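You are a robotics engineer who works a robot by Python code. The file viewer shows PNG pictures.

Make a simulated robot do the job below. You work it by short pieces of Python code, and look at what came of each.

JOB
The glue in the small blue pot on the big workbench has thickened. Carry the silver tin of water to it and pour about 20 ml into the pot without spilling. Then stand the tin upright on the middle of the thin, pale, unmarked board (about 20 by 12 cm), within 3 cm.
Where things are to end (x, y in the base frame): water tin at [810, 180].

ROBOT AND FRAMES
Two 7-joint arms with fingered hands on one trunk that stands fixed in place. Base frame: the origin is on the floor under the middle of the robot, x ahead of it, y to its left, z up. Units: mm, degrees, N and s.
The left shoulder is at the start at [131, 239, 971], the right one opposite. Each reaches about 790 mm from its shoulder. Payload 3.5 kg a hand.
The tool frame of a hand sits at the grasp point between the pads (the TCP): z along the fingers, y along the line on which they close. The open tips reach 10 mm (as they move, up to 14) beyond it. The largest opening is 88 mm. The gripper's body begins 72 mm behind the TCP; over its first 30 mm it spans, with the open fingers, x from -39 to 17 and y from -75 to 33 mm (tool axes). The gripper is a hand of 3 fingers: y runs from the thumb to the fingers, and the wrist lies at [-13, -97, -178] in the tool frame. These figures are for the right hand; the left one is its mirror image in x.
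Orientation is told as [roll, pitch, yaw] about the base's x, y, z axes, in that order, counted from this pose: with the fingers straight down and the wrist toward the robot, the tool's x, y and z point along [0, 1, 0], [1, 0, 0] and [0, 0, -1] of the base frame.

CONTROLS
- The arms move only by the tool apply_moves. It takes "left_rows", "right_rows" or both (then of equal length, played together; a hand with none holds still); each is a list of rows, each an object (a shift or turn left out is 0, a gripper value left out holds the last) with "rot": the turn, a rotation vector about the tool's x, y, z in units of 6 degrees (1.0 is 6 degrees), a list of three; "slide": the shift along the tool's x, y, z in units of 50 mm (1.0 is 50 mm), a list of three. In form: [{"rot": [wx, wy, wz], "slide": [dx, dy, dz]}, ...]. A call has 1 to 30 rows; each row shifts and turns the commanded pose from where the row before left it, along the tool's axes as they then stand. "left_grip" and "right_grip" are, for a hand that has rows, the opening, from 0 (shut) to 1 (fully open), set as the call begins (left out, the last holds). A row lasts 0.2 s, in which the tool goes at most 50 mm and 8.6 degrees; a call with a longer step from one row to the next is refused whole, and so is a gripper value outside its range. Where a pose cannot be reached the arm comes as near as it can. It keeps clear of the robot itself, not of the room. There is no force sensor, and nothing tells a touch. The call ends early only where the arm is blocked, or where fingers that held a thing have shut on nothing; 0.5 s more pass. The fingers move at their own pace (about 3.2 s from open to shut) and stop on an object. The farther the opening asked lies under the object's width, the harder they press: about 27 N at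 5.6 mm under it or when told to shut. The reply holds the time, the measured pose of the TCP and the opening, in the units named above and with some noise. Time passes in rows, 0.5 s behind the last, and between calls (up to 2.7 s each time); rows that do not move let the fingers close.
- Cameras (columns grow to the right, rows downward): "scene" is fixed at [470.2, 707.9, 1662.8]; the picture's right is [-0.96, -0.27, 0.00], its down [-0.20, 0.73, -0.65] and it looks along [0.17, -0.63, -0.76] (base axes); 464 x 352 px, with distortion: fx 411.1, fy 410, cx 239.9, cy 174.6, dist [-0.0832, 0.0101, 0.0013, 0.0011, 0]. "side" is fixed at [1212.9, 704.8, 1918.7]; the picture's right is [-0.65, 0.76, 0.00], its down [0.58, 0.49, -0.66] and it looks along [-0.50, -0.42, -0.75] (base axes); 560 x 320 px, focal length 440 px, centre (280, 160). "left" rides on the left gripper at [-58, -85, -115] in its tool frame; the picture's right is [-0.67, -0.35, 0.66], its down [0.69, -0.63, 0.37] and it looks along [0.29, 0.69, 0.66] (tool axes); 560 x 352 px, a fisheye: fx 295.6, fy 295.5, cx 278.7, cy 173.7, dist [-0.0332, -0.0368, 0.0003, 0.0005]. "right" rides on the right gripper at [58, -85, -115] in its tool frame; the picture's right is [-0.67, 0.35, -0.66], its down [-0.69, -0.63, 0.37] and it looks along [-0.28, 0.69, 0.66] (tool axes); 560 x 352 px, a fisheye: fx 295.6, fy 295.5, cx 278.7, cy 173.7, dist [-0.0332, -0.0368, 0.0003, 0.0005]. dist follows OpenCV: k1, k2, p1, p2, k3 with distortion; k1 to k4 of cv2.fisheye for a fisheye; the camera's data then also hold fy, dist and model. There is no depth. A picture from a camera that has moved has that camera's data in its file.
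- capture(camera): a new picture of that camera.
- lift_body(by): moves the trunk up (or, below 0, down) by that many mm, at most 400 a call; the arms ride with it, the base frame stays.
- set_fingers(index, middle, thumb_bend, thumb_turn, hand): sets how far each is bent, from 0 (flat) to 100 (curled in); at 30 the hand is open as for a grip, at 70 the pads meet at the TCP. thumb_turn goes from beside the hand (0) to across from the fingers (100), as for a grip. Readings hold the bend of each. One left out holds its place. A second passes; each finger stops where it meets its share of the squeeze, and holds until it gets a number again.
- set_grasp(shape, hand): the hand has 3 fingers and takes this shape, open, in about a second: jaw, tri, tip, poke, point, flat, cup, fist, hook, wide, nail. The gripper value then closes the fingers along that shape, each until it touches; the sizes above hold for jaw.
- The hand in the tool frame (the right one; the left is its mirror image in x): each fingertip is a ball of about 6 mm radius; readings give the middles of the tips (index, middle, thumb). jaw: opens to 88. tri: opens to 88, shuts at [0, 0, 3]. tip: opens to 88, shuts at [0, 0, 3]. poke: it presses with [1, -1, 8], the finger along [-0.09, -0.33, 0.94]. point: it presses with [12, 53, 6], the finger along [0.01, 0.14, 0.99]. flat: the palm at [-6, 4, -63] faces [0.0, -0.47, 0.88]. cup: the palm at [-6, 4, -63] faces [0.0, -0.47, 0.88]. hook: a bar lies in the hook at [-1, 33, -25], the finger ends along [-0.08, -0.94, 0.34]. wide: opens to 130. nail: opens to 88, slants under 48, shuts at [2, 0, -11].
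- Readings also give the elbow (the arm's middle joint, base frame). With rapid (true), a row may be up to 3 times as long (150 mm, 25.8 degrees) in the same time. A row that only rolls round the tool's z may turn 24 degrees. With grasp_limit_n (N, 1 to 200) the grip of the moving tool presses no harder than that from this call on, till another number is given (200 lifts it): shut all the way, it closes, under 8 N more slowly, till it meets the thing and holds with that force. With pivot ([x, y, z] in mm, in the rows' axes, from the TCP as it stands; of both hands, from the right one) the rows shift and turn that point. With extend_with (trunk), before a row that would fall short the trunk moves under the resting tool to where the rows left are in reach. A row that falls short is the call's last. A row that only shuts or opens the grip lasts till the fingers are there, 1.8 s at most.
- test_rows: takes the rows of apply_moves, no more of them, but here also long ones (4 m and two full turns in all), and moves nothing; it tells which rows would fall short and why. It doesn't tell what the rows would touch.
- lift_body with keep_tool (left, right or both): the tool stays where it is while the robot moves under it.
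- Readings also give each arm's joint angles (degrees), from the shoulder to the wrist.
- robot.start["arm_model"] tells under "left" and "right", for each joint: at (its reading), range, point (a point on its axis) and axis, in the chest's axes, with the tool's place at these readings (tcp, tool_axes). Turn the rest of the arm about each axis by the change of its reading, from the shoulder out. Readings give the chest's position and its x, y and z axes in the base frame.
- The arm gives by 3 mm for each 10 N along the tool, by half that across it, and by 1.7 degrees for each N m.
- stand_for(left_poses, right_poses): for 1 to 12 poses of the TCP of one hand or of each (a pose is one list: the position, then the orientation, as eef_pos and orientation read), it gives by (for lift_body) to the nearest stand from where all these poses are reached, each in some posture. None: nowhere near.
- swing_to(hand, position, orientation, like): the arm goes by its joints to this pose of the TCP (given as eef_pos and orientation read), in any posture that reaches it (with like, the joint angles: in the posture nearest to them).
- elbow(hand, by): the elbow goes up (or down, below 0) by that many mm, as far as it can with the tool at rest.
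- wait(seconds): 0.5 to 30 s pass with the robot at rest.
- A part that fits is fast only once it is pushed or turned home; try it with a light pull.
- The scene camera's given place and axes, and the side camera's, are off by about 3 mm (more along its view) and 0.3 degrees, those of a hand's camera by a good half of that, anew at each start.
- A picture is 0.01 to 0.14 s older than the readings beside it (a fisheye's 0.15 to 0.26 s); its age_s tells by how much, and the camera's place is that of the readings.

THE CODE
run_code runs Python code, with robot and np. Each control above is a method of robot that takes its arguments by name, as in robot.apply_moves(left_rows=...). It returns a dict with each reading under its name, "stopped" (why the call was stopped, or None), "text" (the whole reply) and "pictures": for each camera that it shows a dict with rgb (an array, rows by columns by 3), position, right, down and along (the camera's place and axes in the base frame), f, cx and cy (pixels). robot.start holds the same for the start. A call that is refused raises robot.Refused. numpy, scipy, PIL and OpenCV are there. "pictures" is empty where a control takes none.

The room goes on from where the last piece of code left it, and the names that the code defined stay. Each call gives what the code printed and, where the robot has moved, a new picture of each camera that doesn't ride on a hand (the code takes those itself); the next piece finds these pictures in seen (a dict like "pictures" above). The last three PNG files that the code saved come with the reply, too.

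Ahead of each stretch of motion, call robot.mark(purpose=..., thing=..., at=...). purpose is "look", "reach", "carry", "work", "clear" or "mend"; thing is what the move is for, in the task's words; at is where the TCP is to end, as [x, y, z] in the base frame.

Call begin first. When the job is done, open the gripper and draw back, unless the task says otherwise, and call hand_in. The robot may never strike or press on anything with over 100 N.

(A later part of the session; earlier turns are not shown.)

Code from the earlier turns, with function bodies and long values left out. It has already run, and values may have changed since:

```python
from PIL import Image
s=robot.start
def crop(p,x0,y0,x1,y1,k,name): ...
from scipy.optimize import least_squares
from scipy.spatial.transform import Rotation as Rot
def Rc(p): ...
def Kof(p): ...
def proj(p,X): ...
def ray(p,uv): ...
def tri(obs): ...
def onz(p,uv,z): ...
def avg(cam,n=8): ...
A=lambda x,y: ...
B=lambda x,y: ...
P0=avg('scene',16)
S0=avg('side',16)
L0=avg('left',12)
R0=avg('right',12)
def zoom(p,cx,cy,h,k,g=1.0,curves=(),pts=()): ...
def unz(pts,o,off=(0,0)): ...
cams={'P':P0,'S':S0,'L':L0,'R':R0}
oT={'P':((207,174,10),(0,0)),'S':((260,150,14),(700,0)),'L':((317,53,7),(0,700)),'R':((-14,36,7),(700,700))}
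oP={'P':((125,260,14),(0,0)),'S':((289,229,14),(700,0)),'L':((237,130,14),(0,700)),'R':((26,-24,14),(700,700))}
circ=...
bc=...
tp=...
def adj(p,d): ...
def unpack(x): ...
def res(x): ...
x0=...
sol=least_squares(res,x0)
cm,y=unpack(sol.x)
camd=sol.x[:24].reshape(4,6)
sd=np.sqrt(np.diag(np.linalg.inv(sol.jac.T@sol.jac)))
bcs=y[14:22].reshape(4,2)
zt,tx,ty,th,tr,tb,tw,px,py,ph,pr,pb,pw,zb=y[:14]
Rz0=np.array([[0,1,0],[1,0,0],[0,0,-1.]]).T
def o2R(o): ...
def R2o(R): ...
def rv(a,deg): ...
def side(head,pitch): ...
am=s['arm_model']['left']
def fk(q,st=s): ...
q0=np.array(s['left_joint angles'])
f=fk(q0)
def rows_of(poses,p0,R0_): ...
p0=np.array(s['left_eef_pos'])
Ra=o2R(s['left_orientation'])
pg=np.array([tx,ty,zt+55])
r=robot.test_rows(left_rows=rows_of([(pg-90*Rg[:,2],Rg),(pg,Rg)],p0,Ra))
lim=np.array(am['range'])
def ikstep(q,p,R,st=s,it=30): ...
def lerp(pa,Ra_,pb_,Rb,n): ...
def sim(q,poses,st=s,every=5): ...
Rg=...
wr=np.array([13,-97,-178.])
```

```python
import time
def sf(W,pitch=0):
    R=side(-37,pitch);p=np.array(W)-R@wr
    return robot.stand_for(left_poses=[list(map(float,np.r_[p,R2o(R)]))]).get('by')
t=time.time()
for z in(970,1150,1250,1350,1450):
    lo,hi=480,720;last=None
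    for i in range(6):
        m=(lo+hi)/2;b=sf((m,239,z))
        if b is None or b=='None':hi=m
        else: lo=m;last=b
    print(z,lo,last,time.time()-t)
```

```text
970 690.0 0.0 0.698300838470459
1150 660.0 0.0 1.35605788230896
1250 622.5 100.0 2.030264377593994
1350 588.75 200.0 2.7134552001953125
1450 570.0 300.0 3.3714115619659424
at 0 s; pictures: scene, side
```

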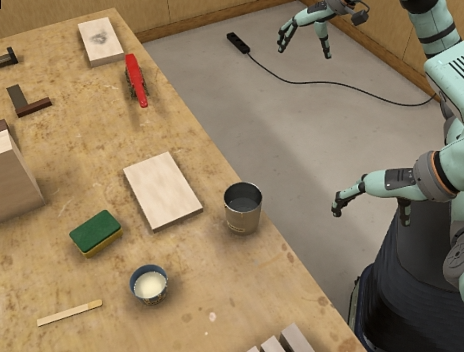

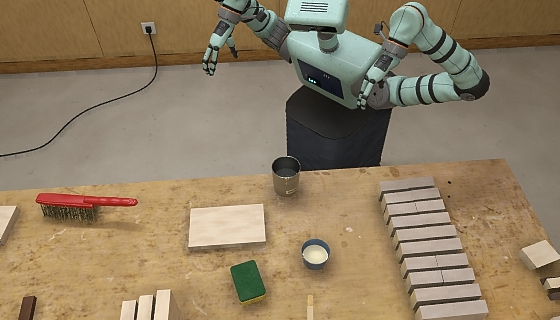

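```python
def stand(by):
    a=np.radians(21.35-by*0.075);C=np.array([[np.cos(a),0,-np.sin(a)],[0,1,0],[np.sin(a),0,np.cos(a)]])
    return {'chest axes':C,'chest position':[83+5-by*0.42,1.5,983.4+by]}
def ik_elbow(q,p,R,ez,st):
    q,_=ikstep(q,p,R,st,60)
    for i in range(300):
        x,Rr,pts,axs=fk(q,st);d=ez-pts[3][2]
        if abs(d)<2:break
        J=np.vstack([np.cross(axs,x-pts).T/300,axs.T]);n=np.linalg.svd(J)[2][-1]
        g=fk(q+n,st)[2][3][2]-pts[3][2]
        q,_=ikstep(np.clip(q+n*np.clip(d/g,-2,2),lim[:,0],lim[:,1]),p,R,st)
    return q
GH=52;PIT=18
def tool_from_tin(b,Rt,head):  # b: centre of tin's bottom; Rt: tilt of tin
    return b+Rt@np.array([0,0,GH]),Rt@side(head,PIT)
def pourpose(ang,head,back,up,phi=53):
    a=np.radians(head-phi);d=np.array([np.cos(a),np.sin(a),0]);Rt=rv(np.cross([0,0,1],d),ang)
    lip=np.array([px,py,zt+ph+up])-back*d
    return tool_from_tin(lip-Rt@(d*tr+[0,0,th]),Rt,head)
I=np.eye(3)
for by in(0,100):
  st=stand(by)
  for hd,ez in((-50,1020),(-50,1100),(-50,1160)):
    print('by',by,hd,ez)
    g=tool_from_tin(np.array([tx,ty,zt]),I,hd);pre=(g[0]-85*g[1][:,2],g[1])
    q=sim(q0,lerp(p0,Ra,*pre,20),st,99);q=ik_elbow(q,*pre,ez,st);print(q.round(),fk(q,st)[2][3].round())
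    up=(g[0]+[0,0,60],g[1]);a=pourpose(0,-5,40,115);b=pourpose(57,-5,12,28);c=tool_from_tin(np.array([812,177,zb]),I,-38)
    q=sim(q,lerp(*pre,*g,10)+lerp(*g,*up,10)+lerp(*up,*a,10)+lerp(*a,*b,10)+lerp(*b,*a,10)+lerp(*a,*c,10),st,10)
```

```text
by 0 -50 1020
[ -7.  99.  35. 136.  44. -45. 165.] [ 159.  537. 1020.]
[ 52.  82. -22. 133.  43. -65. 164.] 0.0 E [262. 514. 946.] W [421. 278. 993.]
[ 62.  86. -21. 132.  57. -68. 161.] 0.0 E [269. 512. 981.] W [ 421.  278. 1053.]
[ 60.  88. -22. 102.  49. -82. 171.] 0.0 E [261. 516. 984.] W [ 514.  400. 1055.]
[ 73.  82. -40. 101.  40. -99. 132.] 0.0 E [301. 495. 979.] W [ 545.  350. 1023.]
[ 60.  88. -22. 102.  49. -82. 171.] 0.0 E [261. 516. 985.] W [ 514.  400. 1055.]
[ 84.  51. -40.  85.  36. -66. 152.] 0.0 E [405. 383. 925.] W [ 616.  207. 1010.]
by 0 -50 1100
[-31. 103.  55. 135.  37. -42. 172.] [ 156.  531. 1048.]
[ 53.  83. -23. 133.  43. -64. 165.] 0.0 E [262. 514. 949.] W [421. 278. 993.]
[ 63.  87. -22. 132.  57. -67. 162.] 0.0 E [268. 512. 984.] W [ 421.  278. 1053.]
[ 60.  88. -21. 102.  49. -82. 171.] 0.0 E [261. 516. 983.] W [ 514.  400. 1055.]
[ 73.  82. -40. 101.  40. -99. 132.] 0.0 E [301. 495. 978.] W [ 545.  350. 1023.]
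[ 60.  88. -22. 102.  49. -82. 171.] 0.0 E [261. 516. 984.] W [ 514.  400. 1055.]
[ 84.  51. -40.  85.  36. -66. 152.] 0.0 E [405. 382. 924.] W [ 616.  207. 1010.]
by 0 -50 1160
[-31. 103.  55. 135.  37. -42. 172.] [ 156.  531. 1048.]
[ 53.  83. -23. 133.  43. -64. 165.] 0.0 E [262. 514. 949.] W [421. 278. 993.]
[ 63.  87. -22. 132.  57. -67. 162.] 0.0 E [268. 512. 984.] W [ 421.  278. 1053.]
[ 60.  88. -21. 102.  49. -82. 171.] 0.0 E [261. 516. 983.] W [ 514.  400. 1055.]
[ 73.  82. -40. 101.  40. -99. 132.] 0.0 E [301. 495. 978.] W [ 545.  350. 1023.]
[ 60.  88. -22. 102.  49. -82. 171.] 0.0 E [261. 516. 984.] W [ 514.  400. 1055.]
[ 84.  51. -40.  85.  36. -66. 152.] 0.0 E [405. 382. 924.] W [ 616.  207. 1010.]
by 100 -50 1020
[ 21.  80. -13. 129.  25. -45. 160.] [ 153.  531. 1019.]
[ 38.  63. -28. 121.  23. -54. 155.] 0.0 E [224. 485. 956.] W [421. 278. 993.]
[ 45.  69. -26. 124.  35. -60. 155.] 0.0 E [238. 493. 994.] W [ 421.  278. 1053.]
[ 47.  67. -20.  92.  28. -75. 166.] 0.0 E [247. 489. 996.] W [ 514.  400. 1055.]
[ 60.  66. -41.  88.  21. -90. 133.] 0.0 E [ 284.  469. 1016.] W [ 545.  350. 1023.]
[ 48.  68. -20.  93.  28. -75. 167.] 0.0 E [247. 489. 998.] W [ 514.  400. 1055.]
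[ 72.  39. -42.  68.  18. -48. 150.] 0.0 E [366. 346. 983.] W [ 616.  207. 1010.]
by 100 -50 1100
[ 26.  87. -22. 130.  17. -43. 172.] [ 160.  534. 1056.]
[ 43.  69. -35. 121.  20. -53. 163.] 0.0 E [230. 494. 984.] W [421. 278. 993.]
[ 50.  74. -34. 124.  32. -57. 162.] 0.0 E [ 240.  500. 1024.] W [ 421.  278. 1053.]
[ 50.  72. -27.  93.  30. -74. 172.] 0.0 E [ 246.  496. 1018.] W [ 514.  400. 1055.]
[ 63.  68. -47.  88.  24. -90. 137.] 0.0 E [ 285.  472. 1030.] W [ 545.  350. 1023.]
[ 48.  69. -22.  93.  29. -74. 168.] 0.0 E [ 246.  491. 1004.] W [ 514.  400. 1055.]
[ 73.  39. -43.  68.  18. -48. 152.] 0.0 E [366. 348. 986.] W [ 616.  207. 1010.]
by 100 -50 1160
[ 26.  87. -22. 130.  17. -43. 172.] [ 160.  534. 1056.]
[ 43.  69. -35. 121.  20. -53. 163.] 0.0 E [230. 494. 984.] W [421. 278. 993.]
[ 50.  74. -34. 124.  32. -57. 162.] 0.0 E [ 240.  500. 1024.] W [ 421.  278. 1053.]
[ 50.  72. -27.  93.  30. -74. 172.] 0.0 E [ 246.  496. 1018.] W [ 514.  400. 1055.]
[ 63.  68. -47.  88.  24. -90. 137.] 0.0 E [ 285.  472. 1030.] W [ 545.  350. 1023.]
[ 48.  69. -22.  93.  29. -74. 168.] 0.0 E [ 246.  491. 1004.] W [ 514.  400. 1055.]
[ 73.  39. -43.  68.  18. -48. 152.] 0.0 E [366. 348. 986.] W [ 616.  207. 1010.]
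at 0 s; pictures: none, as the robot has not moved
```

```python
for j4 in(2,10,20,30,40,50,60):
    q=q0.copy();q[3]=j4;f=fk(q);print(j4,np.linalg.norm(f[2][5]-f[2][1]).round(),end='; ')
print(fk(q0)[2][1])
ub=np.array([.709,.705]);vb=np.array([-.705,.709])
blk=onz(cm['S'],np.array([(1140,546),(1297,531),(1260,925),(1455,902)])/3-.5,954)[:,:2];print(blk.round(),(blk@ub).round(),(blk@vb).round())
def dbox(X,lo,hi):
    Y=np.c_[X[:,:2]@ub,X[:,:2]@vb,X[:,2]];return np.linalg.norm(np.maximum(0,np.maximum(np.array(lo)-Y,Y-np.array(hi))),axis=1).min()
def clear(q,st):
    f=fk(q,st);P=f[2];X=np.vstack([np.linspace(P[1],P[3],12),np.linspace(P[3],P[5],12),np.linspace(P[4],P[5],12),np.linspace(P[5],P[6],4)])
    return dbox(X,[518,-1500,750],[1400,410,zt]),dbox(X,[615,-25,zt],[1100,135,957])
def simc(q,poses,st,every=10):
    m=np.array([1e9,1e9])
    for i,(p,R) in enumerate(poses):
        q,e=ikstep(q,p,R,st);m=np.minimum(m,clear(q,st))
        if (i+1)%every==0 or i==len(poses)-1: f=fk(q,st);print(q.round(),round(e,3),'E',f[2][3].round(),'W',f[2][5].round(),'clr',m.round());m=np.array([1e9,1e9])
    return q
PIT=22
for by in(150,):
  st=stand(by)
  for hd,ez in((-50,None),(-40,None),(-30,None),(-40,900),(-40,1030)):
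    print('by',by,hd,ez)
    g=tool_from_tin(np.array([tx,ty,zt]),I,hd);pre=(g[0]-85*g[1][:,2],g[1])
    q=sim(q0,lerp(p0,Ra,*pre,20),st,99)
    if ez:q=ik_elbow(q,*pre,ez,st)
    print(q.round(),fk(q,st)[2][3].round())
    up=(g[0]+[0,0,60],g[1]);a=pourpose(0,10,40,115);b=pourpose(57,10,12,28);c=tool_from_tin(np.array([812,177,zb]),I,-35)
    q=simc(q,lerp(*pre,*g,10)+lerp(*g,*up,10)+lerp(*up,*a,10)+lerp(*a,*b,10)+lerp(*b,*a,10)+lerp(*a,*c,10),st,10)
ims=[]
for p,X,h,k in((cm['P'],p0+[0,0,30],58,6),(cm['P'],np.array(s['right_eef_pos'])+[0,0,30],58,6),(cm['S'],p0+[0,0,30],29,12),(cm['S'],np.array(s['right_eef_pos'])+[0,0,30],29,12)):
    cur=[(np.array(s[h_+'_fingertips'])@Ra.T+s[h_+'_eef_pos'],(255,0,0)) for h_ in('left','right')]
    a=np.linspace(0,6.283,80);cur+=[(np.c_[0*a,37*np.cos(a),40*np.sin(a)-2]@Ra.T+s[h_+'_eef_pos'],(255,255,0)) for h_ in('left','right')]
    ims.append(zoom(p,*proj(p,X)[0],h,k,0.8,cur)[0])
Image.fromarray(np.vstack([np.hstack(ims[:2]),np.hstack(ims[2:])])).save('a.png')
```

```text
2 588.0; 10 590.0; 20 588.0; 30 582.0; 40 571.0; 50 557.0; 60 537.0; [131.89332484 239.09997537 970.78698874]
[[455. 423.]
 [345. 527.]
 [708. 685.]
 [596. 789.]] [621. 616. 985. 979.] [-21. 130. -14. 139.]
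by 150 -50 None
[  46.  123.   35.  105.  164. -127.   86.] [  50.  486. 1303.]
[  46.  123.   35.  105.  164. -127.   86.] 2.219 E [  50.  486. 1303.] W [ 147.  322. 1518.] clr [376. 414.]
[  46.  123.   35.  105.  164. -127.   86.] 2.1 E [  50.  486. 1303.] W [ 147.  322. 1518.] clr [376. 414.]
[ 47.  49. -17.  86.  18. -95. 171.] 0.0 E [265. 429. 990.] W [ 529.  343. 1067.] clr [97. 81.]
[  60.   46.  -39.   70.   16. -108.  139.] 0.0 E [ 309.  398. 1021.] W [ 578.  297. 1028.] clr [100.  80.]
[ 47.  49. -18.  86.  18. -95. 172.] 0.0 E [265. 429. 991.] W [ 529.  343. 1067.] clr [98. 80.]
[ 71.  31. -45.  54.  13. -43. 151.] 0.0 E [ 354.  310. 1029.] W [ 617.  195. 1022.] clr [98. 82.]
by 150 -40 None
[ -5. 104.  32. 105. 114. -54. 103.] [  97.  530. 1207.]
[ -5. 104.  32. 105. 115. -54. 102.] 1.049 E [  97.  530. 1207.] W [ 364.  455. 1279.] clr [317. 292.]
[ -5. 104.  32. 105. 115. -54. 103.] 0.915 E [  97.  530. 1207.] W [ 364.  455. 1279.] clr [317. 292.]
[ 12. 115.  -8. 107.  62. -51. 171.] 0.674 E [ 107.  515. 1248.] W [ 384.  462. 1198.] clr [246. 192.]
[ 12. 115.  -8. 107.  52. -51. 127.] 0.902 E [ 107.  515. 1248.] W [ 385.  464. 1199.] clr [275. 215.]
[  8. 115.  -8. 106.  62. -51. 168.] 0.674 E [ 108.  515. 1247.] W [ 384.  473. 1180.] clr [255. 196.]
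[  8. 115.  -8. 131.  53. -51. 168.] 1.277 E [ 108.  515. 1247.] W [ 331.  368. 1141.] clr [212. 171.]
by 150 -30 None
[ -1. 105.  30. 105. 113. -59. 107.] [ 100.  529. 1212.]
[ -1. 105.  30. 105. 113. -58. 107.] 1.109 E [ 100.  529. 1212.] W [ 364.  448. 1290.] clr [320. 302.]
[ -1. 105.  30. 105. 112. -55. 107.] 0.977 E [ 100.  529. 1212.] W [ 364.  448. 1290.] clr [320. 303.]
[ -1. 105.  30.  87.  96. -55. 107.] 1.119 E [ 100.  529. 1212.] W [ 368.  538. 1314.] clr [320. 305.]
[ -1. 105.  30.  93.  67. -55. 107.] 1.271 E [ 100.  529. 1212.] W [ 370.  509. 1307.] clr [320. 321.]
[ 124.  107. -129.   83.   67.  -19.  107.] 1.022 E [ 127.  520. 1235.] W [ 402.  586. 1181.] clr [261. 202.]
[ 81.  12.   0.  15. -18. -19. 121.] 0.134 E [ 375.  216. 1066.] W [ 657.  192. 1014.] clr [100. 120.]
by 150 -40 900
[ 17.  40.  -4. 129.  29. -71. 130.] [138. 425. 898.]
[ 27.  31. -13. 115.  18. -67. 130.] 0.0 E [189. 376. 885.] W [ 414.  243. 1005.] clr [ 84. 148.]
[ 33.  32.  -9. 119.  28. -79. 131.] 0.0 E [218. 377. 902.] W [ 414.  243. 1065.] clr [ 82. 163.]
[ 45.  31.   4.  86.  -0. -88. 150.] 0.0 E [272. 365. 939.] W [ 529.  343. 1067.] clr [61. 79.]
[  54.   35.  -17.   70.   -6. -100.  123.] 0.0 E [304. 364. 975.] W [ 578.  297. 1028.] clr [70. 79.]
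[ 45.  31.   3.  86.  -0. -88. 151.] 0.0 E [272. 366. 939.] W [ 529.  343. 1067.] clr [68. 79.]
[ 66.  23. -24.  53.   7. -43. 134.] 0.0 E [345. 285. 998.] W [ 617.  195. 1022.] clr [66. 85.]
by 150 -40 1030
[  30.   66.   19.  107.  103. -104.  120.] [ 174.  508. 1032.]
[  30.   66.   19.  107.  104. -104.  120.] 0.945 E [ 174.  508. 1032.] W [ 388.  456. 1216.] clr [139. 159.]
[  30.   66.   19.  107.  105. -104.  121.] 0.87 E [ 174.  508. 1032.] W [ 388.  456. 1216.] clr [139. 159.]
[ 45.  31.   4.  86.  -1. -87. 150.] 0.0 E [273. 363. 938.] W [ 529.  343. 1067.] clr [60. 80.]
[ 54.  35. -17.  70.  -7. -99. 123.] 0.0 E [303. 362. 974.] W [ 578.  297. 1028.] clr [69. 80.]
[ 45.  31.   4.  86.  -1. -87. 150.] 0.0 E [272. 364. 938.] W [ 529.  343. 1067.] clr [67. 79.]
[ 66.  23. -23.  53.   7. -43. 133.] 0.0 E [345. 284. 997.] W [ 617.  195. 1022.] clr [65. 86.]
at 0 s; pictures: a.png
```

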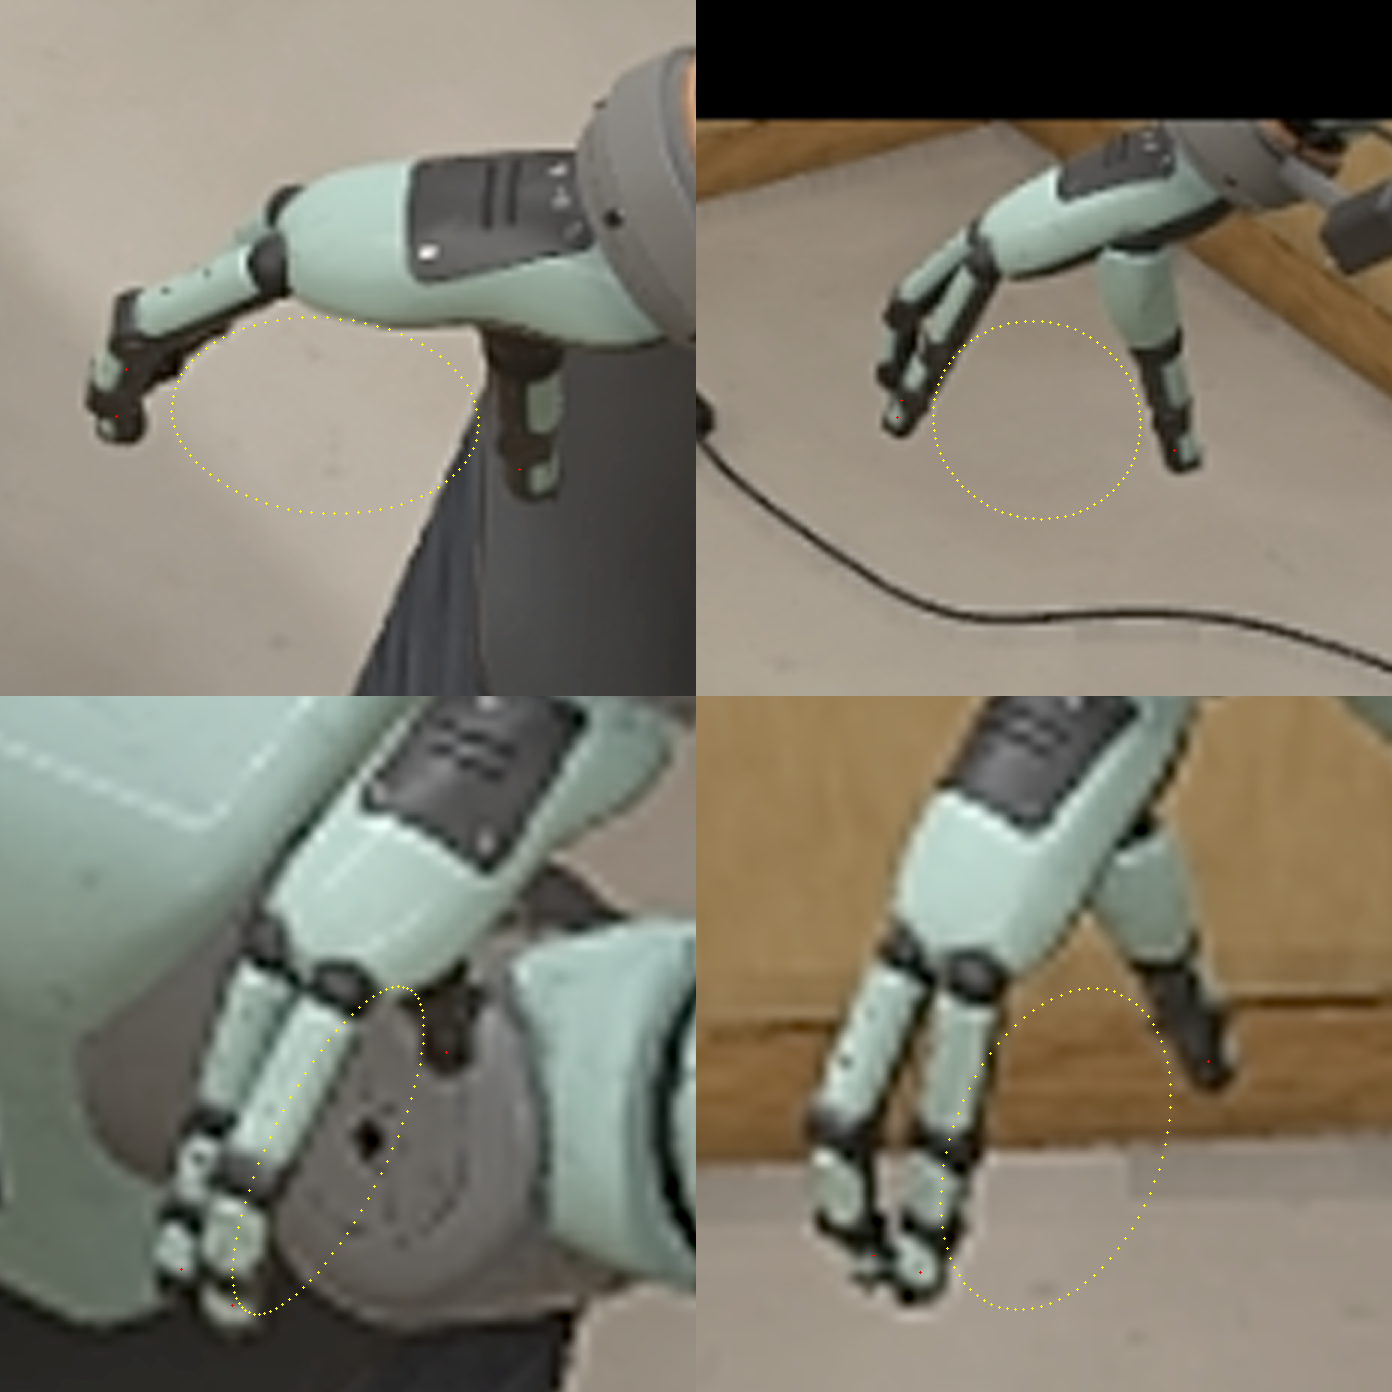

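```python
os_=[]
pr0=np.array(s['right_eef_pos'])
for p,X,h,k in((cm['P'],p0+[0,0,30],58,6),(cm['P'],pr0+[0,0,30],58,6),(cm['S'],p0+[0,0,30],29,12),(cm['S'],pr0+[0,0,30],29,12)):
    os_.append(zoom(p,*proj(p,X)[0],h,k)[1])
for nm,a,b in [('R idx mcp',(983,262),(968,975)),('R idx pip',(937,345),(957,1145)),('R idx dip',(915,392),(945,1228)),('R idx tip',(897,420),(918,1275)),('R mid pip',(903,312),(845,1130)),('R mid dip',(891,372),(845,1215)),('R th base',(1137,245),(1125,830)),('R th mid',(1160,348),(1170,960)),('R th dist',(1175,425),(1203,1030)),('R th tip',(1181,452),(1212,1065))]:
    X,e=tri([(cm['P'],unz(a,os_[1],(696,0))),(cm['S'],unz(b,os_[3],(696,696)))]);print(nm,((X-pr0)@Ra).round(1),e)
for nm,a,b in [('L mid mcp',(268,262),(335,995)),('L mid pip',(135,335),(252,1175)),('L mid dip',(110,395),(238,1260)),('L mid tip',(120,423),(240,1298)),('L idx pip',(135,310),(208,1120)),('L idx mcp',(288,210),(272,945))]:
    X,e=tri([(cm['P'],unz(a,os_[0],(0,0))),(cm['S'],unz(b,os_[2],(0,696)))]);print(nm,((X-p0)@Ra).round(1),e)
for nm,uv in [('tip',(690,635)),('dist',(645,600)),('mid',(545,550)),('base',(345,410))]:
    d=ray(L0,np.array(uv)/2-.5)[0]@Ra;o=(L0['position']-p0)@Ra;print(nm,(o-d*o[0]/d[0]).round(1))
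Image.fromarray(L0['rgb'][90:350,120:400]).resize((1120,1040),Image.BICUBIC).save('a.png')
```

```text
R idx mcp [  4.9  23.6 -64. ] [array([ 0.1 , -0.23]), array([0.06, 0.22])]
R idx pip [  8.8  36.8 -30.4] [array([-0.33,  0.67]), array([-0.13, -0.54])]
R idx dip [  8.2  43.1 -10.6] [array([-0.27,  0.54]), array([-0.11, -0.43])]
R idx tip [ 3.7 48.9  3. ] [array([ 0.02, -0.07]), array([0.03, 0.08])]
R mid pip [-10.3  52.1 -31.9] [array([ 0.03, -0.09]), array([0.03, 0.1 ])]
R mid dip [-11.8  54.6  -7.9] [array([ 0.27, -0.61]), array([0.15, 0.54])]
R th base [  5.3 -26.4 -77.1] [array([-0.15,  0.27]), array([-0.03, -0.18])]
R th mid [  2.2 -38.6 -37.3] [array([-0.52,  1.  ]), array([-0.16, -0.78])]
R th dist [  0.6 -48.5  -9.7] [array([-0.08,  0.13]), array([-0.01, -0.08])]
R th tip [ -1.3 -52.    2.3] [array([-0.18,  0.33]), array([-0.05, -0.25])]
L mid mcp [  7.4  26.7 -65.4] [array([ 0.13, -0.3 ]), array([0.07, 0.17])]
L mid pip [  8.8  51.  -32.4] [array([ 0.37, -0.84]), array([0.23, 0.48])]
L mid dip [ 10.5  52.7 -10.2] [array([ 0.51, -1.17]), array([0.33, 0.66])]
L mid tip [ 9.8 48.5  2.7] [array([ 0.22, -0.53]), array([0.16, 0.3 ])]
L idx pip [ -0.6  51.1 -37.1] [array([ 1.6 , -3.61]), array([0.97, 2.07])]
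L idx mcp [-10.1  23.3 -66.4] [array([ 0.4 , -0.85]), array([0.2, 0.5])]
tip [  0.  -53.9   8.7]
dist [  0.  -44.   -3.2]
mid [  0.  -33.8 -30.9]
base [  0. -13. -72.]
at 0 s; pictures: a.png
```

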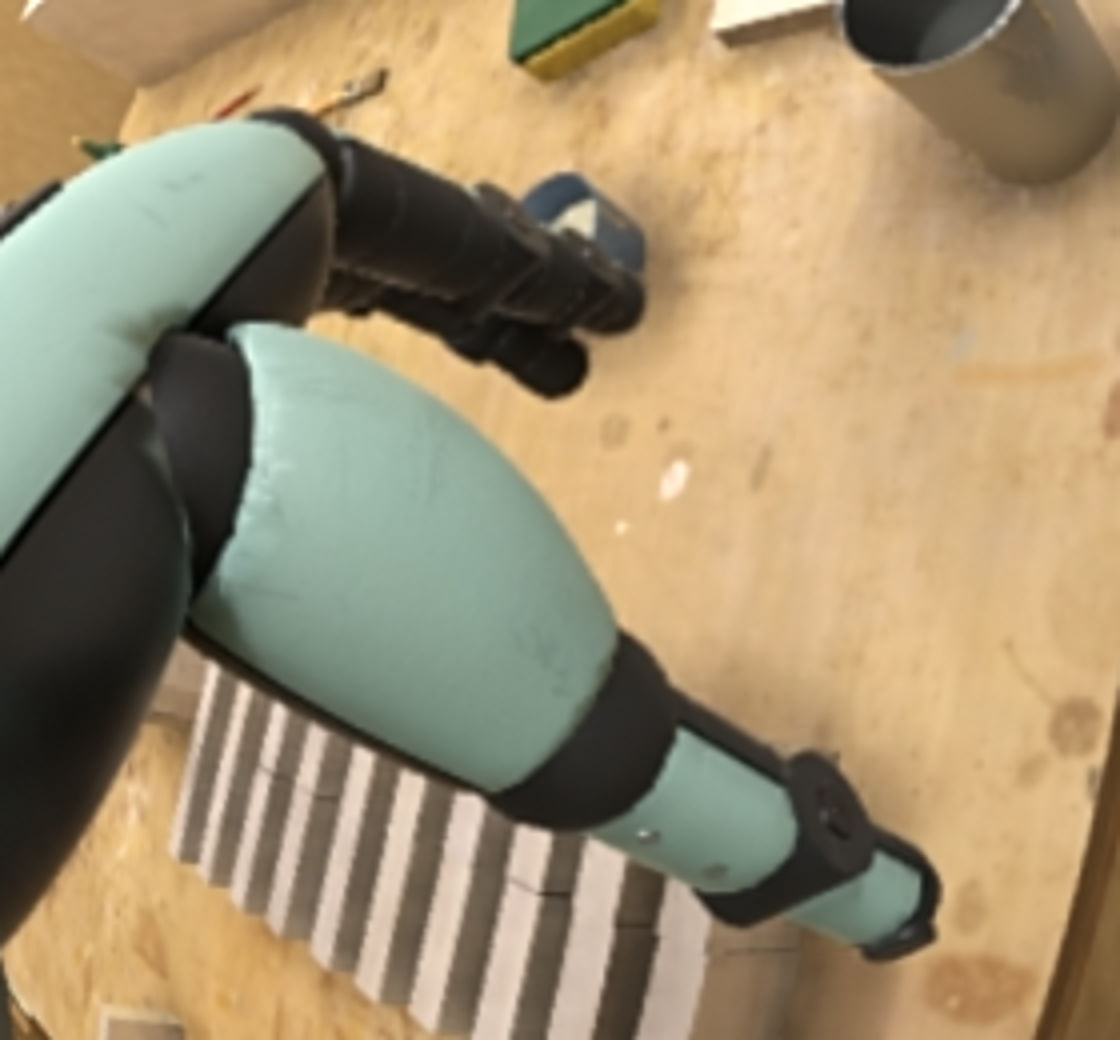

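```python
def ikstep(q,p,R,st=s,it=40):
    q=np.clip(q,lim[:,0],lim[:,1])
    for _ in range(it):
        x,Rr,pts,axs=fk(q,st)
        e=np.r_[(p-x)/300,Rot.from_matrix(R@Rr.T).as_rotvec()]
        if np.linalg.norm(e)<1e-4:break
        e1=e*min(1,.08/np.linalg.norm(e))
        J=np.vstack([np.cross(axs,x-pts).T/300,axs.T]);w=np.ones(7)
        for k in range(2):
            dq=np.degrees(w*(J.T@np.linalg.solve((J*w)@J.T+1e-3*np.eye(6),e1)))
            bad=(((q>=lim[:,1])&(dq>0))|((q<=lim[:,0])&(dq<0)))&(w>0)
            if not bad.any():break
            w[bad]=0
        q=np.clip(q+dq,lim[:,0],lim[:,1])
    return q,np.linalg.norm(e)
PIT=16;GH=51
R=side(-35,PIT)
for X in(690,700,710,718):
    pz=np.array([X,239,985])-R@wr
    print(X,robot.test_rows(left_rows=rows_of([(pz-[200,0,0],R),(pz,R)],p0,Ra))['text'][:200])
for by in(170,):
  st=stand(by)
  qs=q0
  for b_ in np.linspace(0,by,10): qs,e=ikstep(qs,p0,Ra,stand(b_))
  print('after lift',qs.round(),e)
  for hd,ez in((-50,None),(-40,None),(-50,1030),(-40,1030)):
    print('by',by,hd,ez)
    g=tool_from_tin(np.array([tx,ty,zt]),I,hd);pre=(g[0]-85*g[1][:,2],g[1])
    q=sim(qs,lerp(p0,Ra,*pre,20),st,99)
    if ez:q=ik_elbow(q,*pre,ez,st)
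    print(q.round(),fk(q,st)[2][3].round())
    if ez: print([tuple(fk(qs+(q-qs)*t,st)[0].round().astype(int).tolist()) for t in np.linspace(0,1,7)])
    up=(g[0]+[0,0,60],g[1]);a=pourpose(20,5,40,70);b=pourpose(57,5,12,28);c=tool_from_tin(np.array([812,177,zb]),I,-35)
    q=simc(q,lerp(*pre,*g,10)+lerp(*g,*up,10)+lerp(*up,*a,10)+lerp(*a,*b,10)+lerp(*b,*a,10)+lerp(*a,*c,10),st,10)
```

```text
690 left hand would fall short: row 1, 2 (row 1: joint 1, 7 at its end (1 is at the shoulder); short by 54.0 mm and 13.0 degrees; another posture of the arm reaches the last pose; with extend_with the rob
700 left hand would fall short: row 1, 2 (row 1: joint 1, 7 at its end (1 is at the shoulder); short by 54.0 mm and 12.0 degrees; another posture of the arm reaches the last pose; with extend_with the rob
710 left hand would fall short: row 1, 2 (row 1: joint 1, 7 at its end (1 is at the shoulder); short by 53.0 mm and 12.0 degrees; another posture of the arm reaches the last pose; with extend_with the rob
718 left hand would fall short: row 1, 2 (row 1: joint 1, 7 at its end (1 is at the shoulder); short by 50.0 mm and 11.0 degrees; another posture of the arm reaches the last pose; with extend_with the rob
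after lift [  36.   99.   12.  131.  128. -108.   86.] 1.0114582550239757e-05
by 170 -50 None
[ 14.  20.  12. 117.  49. -56.  85.] [115. 345. 870.]
[ 22.  11.   6. 107.  36. -51.  83.] 0.0 E [158. 291. 867.] W [420. 279. 986.] clr [ 76. 103.]
[ 27.  12.   8. 112.  38. -64.  91.] 0.0 E [186. 292. 878.] W [ 420.  279. 1046.] clr [ 82. 144.]
[ 43.  13.  24.  80. -29. -58. 114.] 0.0 E [260. 290. 925.] W [ 520.  360. 1026.] clr [60. 82.]
[ 47.  17.  12.  71. -39. -66. 100.] 0.0 E [278. 300. 943.] W [ 554.  321. 1020.] clr [60. 85.]
[ 43.  13.  24.  80. -29. -58. 114.] 0.0 E [260. 290. 925.] W [ 520.  360. 1026.] clr [60. 82.]
[ 63.   7.   9.  45. -14. -25. 111.] 0.0 E [327. 225. 996.] W [ 613.  198. 1003.] clr [64. 97.]
by 170 -40 None
[ 11.  19.   4. 124.  26. -57. 106.] [102. 338. 865.]
[ 21.  11.  -1. 109.  14. -51. 105.] 0.0 E [153. 290. 865.] W [410. 246. 986.] clr [ 78. 138.]
[ 26.  12.   2. 115.  20. -65. 108.] 0.0 E [182. 290. 876.] W [ 410.  246. 1046.] clr [ 84. 173.]
[ 41.  20.  15.  80. -23. -64. 123.] 0.0 E [252. 321. 928.] W [ 520.  360. 1026.] clr [56. 74.]
[ 46.  23.   3.  71. -30. -72. 107.] 0.0 E [275. 328. 951.] W [ 554.  321. 1020.] clr [56. 76.]
[ 41.  20.  15.  80. -23. -64. 123.] 0.0 E [252. 322. 928.] W [ 520.  360. 1026.] clr [56. 74.]
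[ 62.  11.  -1.  45. -13. -27. 122.] 0.0 E [329. 240. 998.] W [ 613.  198. 1003.] clr [59. 87.]
by 170 -50 1030
[ 20.  68. -25. 118.   6. -35. 160.] [ 134.  509. 1030.]
[(380, 311, 1156), (440, 316, 1134), (493, 324, 1109), (533, 329, 1081), (557, 325, 1050), (565, 305, 1014), (554, 271, 972)]
[ 32.  54. -34. 107.   5. -40. 157.] 0.0 E [195. 459. 988.] W [420. 279. 986.] clr [ 76. 103.]
[ 38.  60. -34. 113.  17. -47. 156.] 0.0 E [ 209.  474. 1025.] W [ 420.  279. 1046.] clr [ 82. 126.]
[ 45.  53. -29.  81.  10. -84. 165.] 0.0 E [ 245.  444. 1018.] W [ 520.  360. 1026.] clr [114.  68.]
[ 55.  50. -42.  72.  10. -93. 141.] 0.0 E [ 284.  418. 1038.] W [ 554.  321. 1020.] clr [115.  70.]
[ 45.  53. -29.  81.  10. -84. 166.] 0.0 E [ 245.  444. 1019.] W [ 520.  360. 1026.] clr [114.  68.]
[ 69.  27. -46.  45.  -4. -33. 165.] 0.0 E [ 345.  294. 1040.] W [ 613.  198. 1003.] clr [93. 73.]
by 170 -40 1030
[ 21.  64. -29. 124.   4. -57. 172.] [ 142.  499. 1015.]
[(380, 311, 1156), (437, 321, 1126), (485, 330, 1095), (521, 332, 1062), (544, 323, 1031), (552, 299, 1001), (544, 261, 972)]
[ 34.  51. -37. 110.   2. -58. 168.] 0.0 E [203. 446. 978.] W [410. 246. 986.] clr [ 78. 138.]
[ 38.  55. -34. 116.  15. -65. 165.] 0.0 E [ 218.  456. 1005.] W [ 410.  246. 1046.] clr [ 84. 135.]
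[ 46.  54. -31.  81.  11. -85. 167.] 0.0 E [ 246.  447. 1024.] W [ 520.  360. 1026.] clr [117.  70.]
[ 56.  51. -44.  72.  11. -94. 142.] 0.0 E [ 285.  419. 1042.] W [ 554.  321. 1020.] clr [116.  71.]
[ 46.  54. -32.  81.  11. -85. 167.] 0.0 E [ 246.  447. 1024.] W [ 520.  360. 1026.] clr [117.  70.]
[ 69.  28. -48.  45.  -4. -33. 166.] 0.0 E [ 346.  295. 1043.] W [ 613.  198. 1003.] clr [93. 74.]
at 0 s; pictures: scene, side
```

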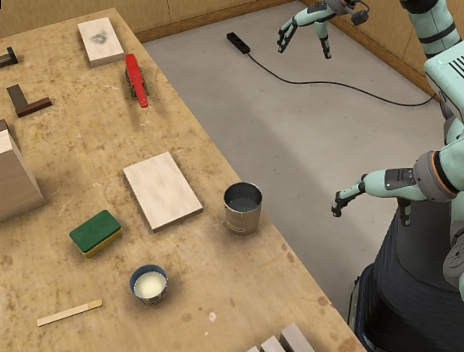

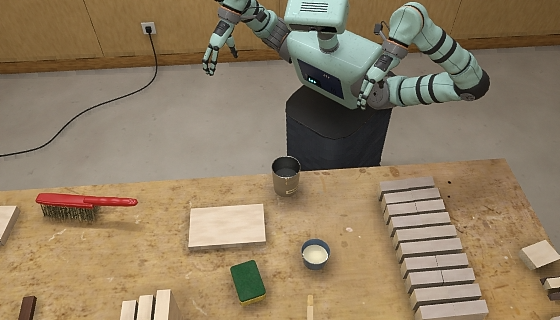

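```python
HD=-48
g=tool_from_tin(np.array([tx,ty,zt]),I,HD)
robot.mark(purpose='reach',thing='silver tin of water',at=[float(v) for v in g[0].round()])
r=robot.lift_body(by=170,keep_tool='both');print(r['text']);cur=r
```

```text
time: 3.0
left_eef_pos: [379.2, 309.6, 1156.1]
left_orientation: [-0.1, 0.1, 0.0]
left_finger_gap: 87.8
left_shape: jaw
left_bend: [30.0, 30.0, 30.0, 97.0]
left_fingertips: [[-5.4, 49.4, 1.4], [8.5, 49.9, 3.4], [-0.2, -49.7, 1.1]]
left_joint angles: [26.3, 104.6, 12.5, 131.8, 122.1, -94.5, 80.6]
left_elbow: [90.3, 525.0, 1256.6]
right_eef_pos: [549.3, -68.2, 1171.9]
right_orientation: [-0.1, 0.1, 0.0]
right_finger_gap: 87.6
right_shape: jaw
right_bend: [30.0, 30.0, 30.0, 97.0]
right_fingertips: [[4.3, 48.8, 1.6], [-9.5, 50.4, 2.9], [-0.1, -49.8, 0.4]]
right_joint angles: [123.6, 51.9, -91.3, 94.1, -118.3, 86.1, -134.3]
right_elbow: [298.8, -330.1, 1350.6]
trunk travel left (down, up): [-249.0, 205.0]
chest position: [7.0, 1.5, 1173.4]
chest axes: [[0.9932, -0.0001, -0.116], [0.0, 1.0, -0.001], [0.116, 0.001, 0.9932]]
at 3 s; pictures: scene, side
```

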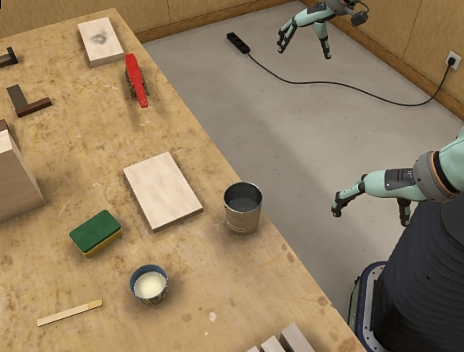

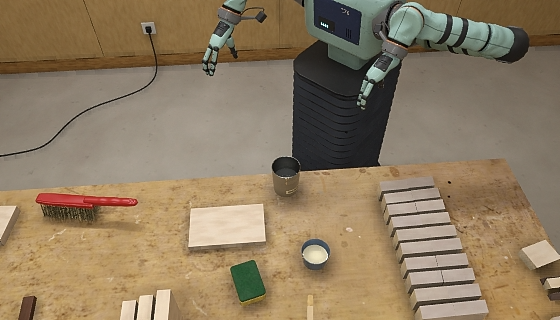

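```python
st=cur;qs=np.array(cur['left_joint angles']);f=fk(qs,st);print(f[0],f[2][1])
pc=np.array(cur['left_eef_pos']);Rcur=o2R(cur['left_orientation'])
for PIT in(16,):
  for hd in(-55,-48,-40):
    g=tool_from_tin(np.array([tx,ty,zt]),I,hd);pre=(g[0]-85*g[1][:,2],g[1])
    up=(g[0]+[0,0,60],g[1]);a=pourpose(20,15,40,70);b=pourpose(57,15,12,28);c=tool_from_tin(np.array([812,177,zb]),I,-33);c1=(c[0]+[0,0,30],c[1])
    print(hd,robot.test_rows(left_rows=rows_of([pre,g,up,a,b,a,c1,c],pc,Rcur))['text'])
    q=simc(qs,lerp(pc,Rcur,*pre,20)+lerp(*pre,*g,10)+lerp(*g,*up,10)+lerp(*up,*a,10)+lerp(*a,*b,10)+lerp(*b,*a,10)+lerp(*a,*c,10),st,10)
```

```text
[ 374.97035586  308.91311527 1159.18673648] [  51.57414396  240.29799106 1170.37663817]
-55 every row is in reach
left fingertips at the last pose, as now bent (base frame): [[840.0, 216.0, 973.0], [838.0, 218.0, 960.0], [784.0, 134.0, 969.0]]
[ 15.  70.   7. 128.  83. -74.  90.] 0.0 E [ 112.  520. 1074.] W [ 329.  371. 1188.] clr [190. 214.]
[ 12.  33.   3. 109.  55. -41.  83.] 0.0 E [109. 401. 921.] W [ 380.  362. 1009.] clr [85. 83.]
[ 21.  21.  -2. 100.  42. -40.  82.] 0.0 E [155. 341. 904.] W [427. 295. 986.] clr [75. 87.]
[ 25.  22.   1. 106.  44. -53.  90.] 0.0 E [176. 344. 915.] W [ 427.  295. 1046.] clr [ 79. 128.]
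[ 44.  10.  20.  74. -42. -66. 133.] 0.0 E [259. 273. 951.] W [ 532.  323. 1026.] clr [ 80. 114.]
[ 50.  14.  11.  59. -48. -75. 116.] 0.0 E [288. 277. 981.] W [ 573.  291. 1020.] clr [ 81. 117.]
[ 43.  10.  20.  74. -42. -66. 133.] 0.0 E [259. 273. 951.] W [ 532.  323. 1026.] clr [ 80. 114.]
[ 65.   8.   5.  32. -34. -19. 133.] 0.0 E [ 329.  222. 1038.] W [ 613.  191. 1003.] clr [ 83. 127.]
-48 every row is in reach
left fingertips at the last pose, as now bent (base frame): [[840.0, 216.0, 973.0], [838.0, 218.0, 960.0], [784.0, 134.0, 969.0]]
[ 14.  70.   7. 131.  78. -76.  98.] 0.0 E [ 109.  521. 1074.] W [ 318.  358. 1186.] clr [190. 218.]
[ 10.  29.   2. 114.  37. -45.  98.] 0.0 E [ 98. 384. 908.] W [ 363.  334. 1009.] clr [ 99. 107.]
[ 20.  18.  -3. 102.  26. -42.  96.] 0.0 E [149. 326. 897.] W [417. 273. 986.] clr [ 76. 110.]
[ 24.  20.  -1. 109.  31. -55. 101.] 0.0 E [172. 330. 908.] W [ 417.  273. 1046.] clr [ 82. 150.]
[ 43.  13.  16.  74. -38. -69. 136.] 0.0 E [257. 286. 951.] W [ 532.  323. 1026.] clr [ 78. 110.]
[ 50.  16.   7.  59. -44. -78. 118.] 0.0 E [288. 287. 983.] W [ 573.  291. 1020.] clr [ 79. 112.]
[ 43.  13.  16.  74. -38. -69. 136.] 0.0 E [257. 286. 951.] W [ 532.  323. 1026.] clr [ 78. 110.]
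[ 65.   9.   0.  32. -32. -20. 137.] 0.0 E [ 330.  227. 1039.] W [ 613.  191. 1003.] clr [ 81. 123.]
-40 every row is in reach
left fingertips at the last pose, as now bent (base frame): [[840.0, 216.0, 973.0], [838.0, 218.0, 960.0], [784.0, 134.0, 969.0]]
[ 14.  71.   5. 135.  72. -78. 106.] 0.0 E [ 109.  522. 1077.] W [ 307.  343. 1183.] clr [193. 222.]
[  9.  26.  -2. 119.  19. -50. 116.] 0.0 E [ 92. 371. 900.] W [ 348.  298. 1009.] clr [102. 136.]
[ 20.  17.  -7. 105.   8. -46. 115.] 0.0 E [148. 320. 895.] W [410. 246. 986.] clr [ 78. 138.]
[ 24.  19.  -5. 111.  16. -59. 116.] 0.0 E [172. 325. 906.] W [ 410.  246. 1046.] clr [ 84. 173.]
[ 42.  18.   9.  73. -31. -75. 141.] 0.0 E [254. 308. 955.] W [ 532.  323. 1026.] clr [ 76. 103.]
[ 50.  20.  -1.  59. -35. -83. 122.] 0.0 E [287. 305. 988.] W [ 573.  291. 1020.] clr [ 77. 105.]
[ 42.  18.   9.  73. -31. -75. 141.] 0.0 E [254. 309. 955.] W [ 532.  323. 1026.] clr [ 76. 103.]
[ 65.  12.  -9.  32. -29. -22. 144.] 0.0 E [ 332.  235. 1041.] W [ 613.  191. 1003.] clr [ 79. 115.]
at 3 s; pictures: scene, side
```

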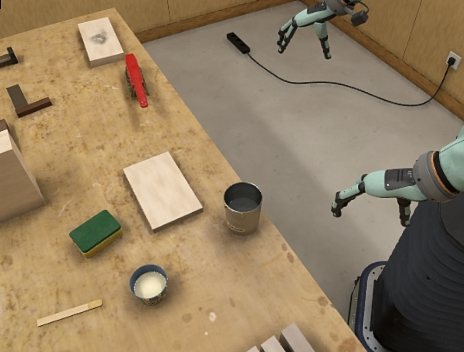

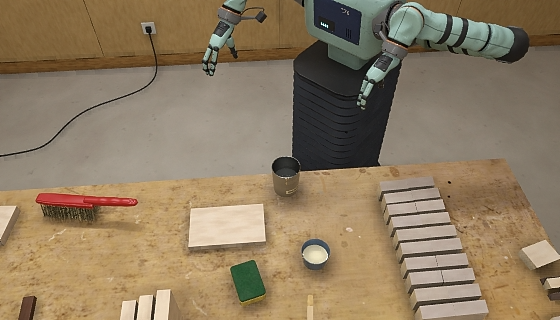

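```python
def ease(n): t=np.arange(1,n+1)/n; return t*t*(3-2*t)
def slerp(Ra_,Rb,t): return Rot.from_rotvec(Rot.from_matrix(Rb@Ra_.T).as_rotvec()*t).as_matrix()@Ra_
def bez(P,t):
    P=np.array(P,float)
    while len(P)>1:P=P[:-1]*(1-t)+P[1:]*t
    return P[0]
def pose(r): return np.array(r['left_eef_pos']),o2R(r['left_orientation'])
def show(r):
    for k in('stopped','time','left_eef_pos','left_orientation','left_finger_gap','left_bend','left_fingertips','left_joint angles','left_elbow','chest position'):print(k,r.get(k))
def go(poses,**kw):
    global cmd,cur
    rows=rows_of(poses,*cmd)
    r=robot.apply_moves(left_rows=rows,**kw);cur=r;cmd=poses[-1];show(r)
    m=pose(r);print('err',(m[0]-cmd[0]).round(1),np.degrees(Rot.from_matrix(m[1]@cmd[1].T).as_rotvec()).round(2),'clr',np.round(clear(np.array(r['left_joint angles']),r)))
    return r
L=lambda v:[float(round(x,1)) for x in v]
HD=-45;PIT=16;GH=51
g=tool_from_tin(np.array([tx,ty,zt]),I,HD);pre=(g[0]-75*g[1][:,2],g[1])
cmd=pose(cur)
path=[(bez([cmd[0],pre[0]-60*g[1][:,2]+[0,0,30],pre[0]],t),slerp(cmd[1],pre[1],t)) for t in ease(18)]
print(robot.test_rows(left_rows=rows_of(path,*cmd))['text']);simc(qs,path,st,6)
robot.mark(purpose='reach',thing='silver tin of water',at=L(g[0]))
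go(path)
L1=avg('left',8)
Image.fromarray(L1['rgb']).resize((1400,880),Image.BICUBIC).save('a.png')
```

```text
every row is in reach
left fingertips at the last pose, as now bent (base frame): [[591.0, 291.0, 977.0], [590.0, 294.0, 963.0], [519.0, 223.0, 972.0]]
[ 22.  88.   2. 130.  94. -79.  90.] 0.0 E [ 113.  536. 1172.] W [ 319.  349. 1244.] clr [281. 276.]
[ 14.  50.  -3. 122.  49. -59. 103.] 0.0 E [114. 468. 981.] W [ 354.  346. 1081.] clr [123. 139.]
[ 11.  28.  -2. 115.  27. -46. 107.] 0.0 E [102. 380. 907.] W [ 363.  314. 1006.] clr [ 97. 119.]
stopped None
time 7.6
left_eef_pos [554.6, 257.8, 972.1]
left_orientation [-74.0, 0.2, 44.8]
left_finger_gap 87.8
left_bend [30.0, 30.0, 30.0, 97.0]
left_fingertips [[-5.4, 49.4, 1.4], [8.5, 49.9, 3.4], [-0.2, -49.7, 1.1]]
left_joint angles [10.5, 27.5, -0.4, 116.8, 28.6, -47.3, 106.1]
left_elbow [99.0, 377.3, 902.8]
chest position [6.8, 0.9, 1172.1]
err [-0.6 -1.2  2.7] [-0.14  0.14 -0.2 ] clr [102. 125.]
at 8 s; pictures: scene, side, a.png
```

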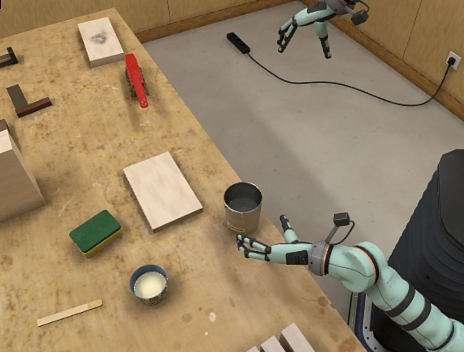

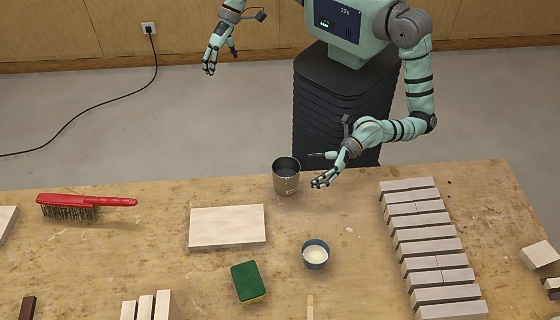

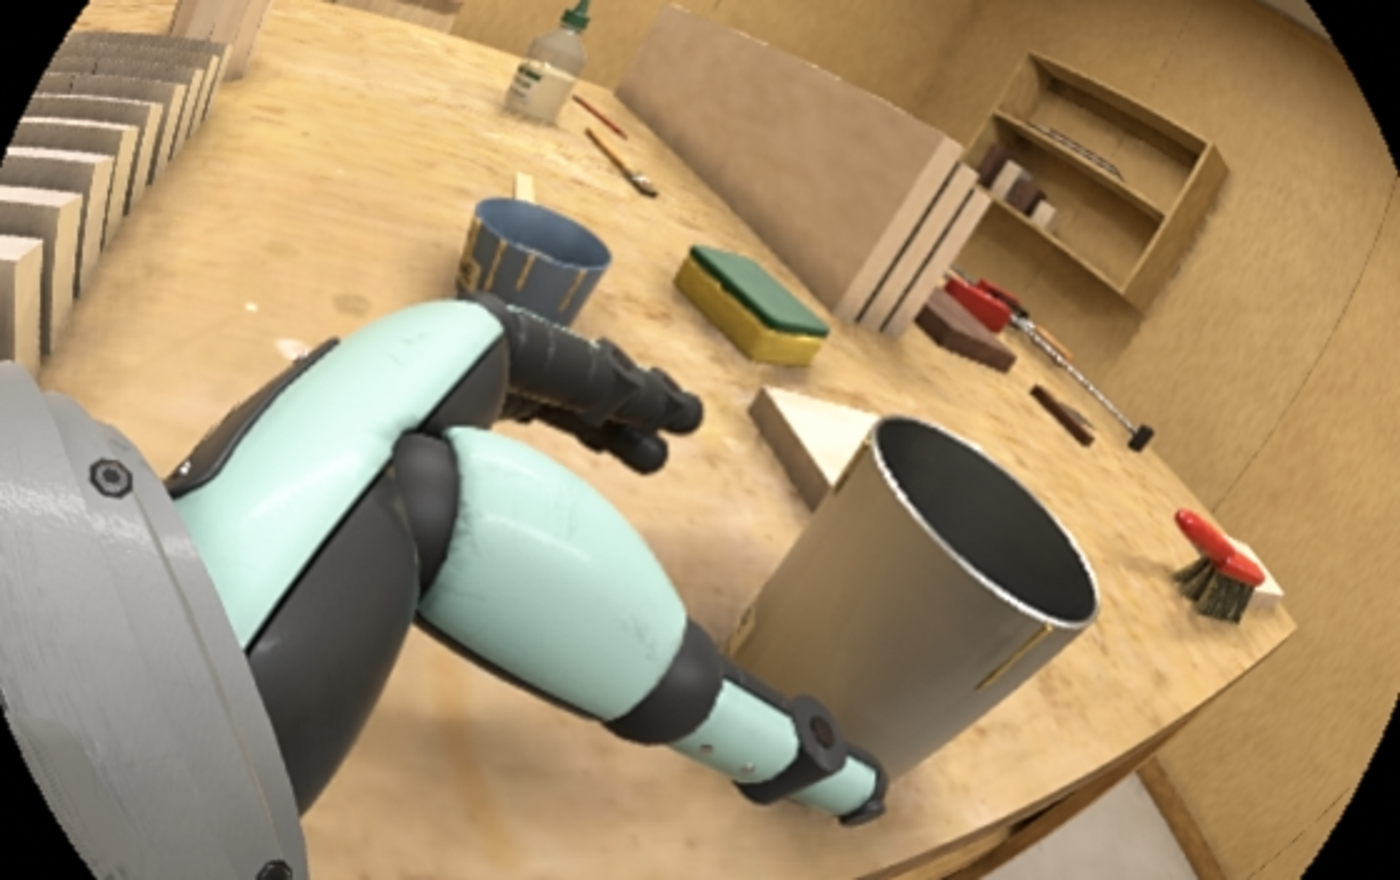

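```python
def avg(cam,n=8):
    rs=[robot.capture(camera=cam) for i in range(n)];ps=[r['pictures'][cam] for r in rs]
    p=dict(ps[-1]); p['rgb']=np.mean([q['rgb'].astype(float) for q in ps],0).round().astype(np.uint8)
    for k in('position','right','down','along'):p[k]=np.mean([q[k] for q in ps],0)
    p['r']=rs[-1]
    if 'left_eef_pos' in rs[-1]:
        p['tcp']=np.mean([r['left_eef_pos'] for r in rs],0);p['R']=Rot.from_matrix([o2R(r['left_orientation']) for r in rs]).mean().as_matrix()
    return p
L1=avg('left',10);print(L1['r'].keys(),L1.get('tcp'),L1['r'].get('time'),L1['position'])
aa=np.linspace(0,2*np.pi,90)
def cir(x,y_,z,r):return np.c_[x+r*np.cos(aa),y_+r*np.sin(aa),z+0*aa]
i1,o1=zoom(L1,365,245,90,6,0.8,[(cir(tx,ty,zt+th,tr),(255,0,0)),(cir(tx,ty,zt,tb),(255,0,0)),(cir(tx,ty,zt+47,(tb+tr)/2),(0,255,0))])
i2,o2=zoom(L1,213,105,40,12,0.8,[(cir(px,py,zt+ph,pr),(255,0,0)),(cir(px,py,zt,pb),(255,0,0))])
print(o1,o2);Image.fromarray(i1).save('a.png');Image.fromarray(i2).save('b.png')
```

```text
dict_keys(['stopped', 'text', 'taken', 'pictures']) None None [ 427.7  265.9 1059.4]
(275, 155, 6) (173, 65, 12)
at 8 s; pictures: a.png, b.png
```

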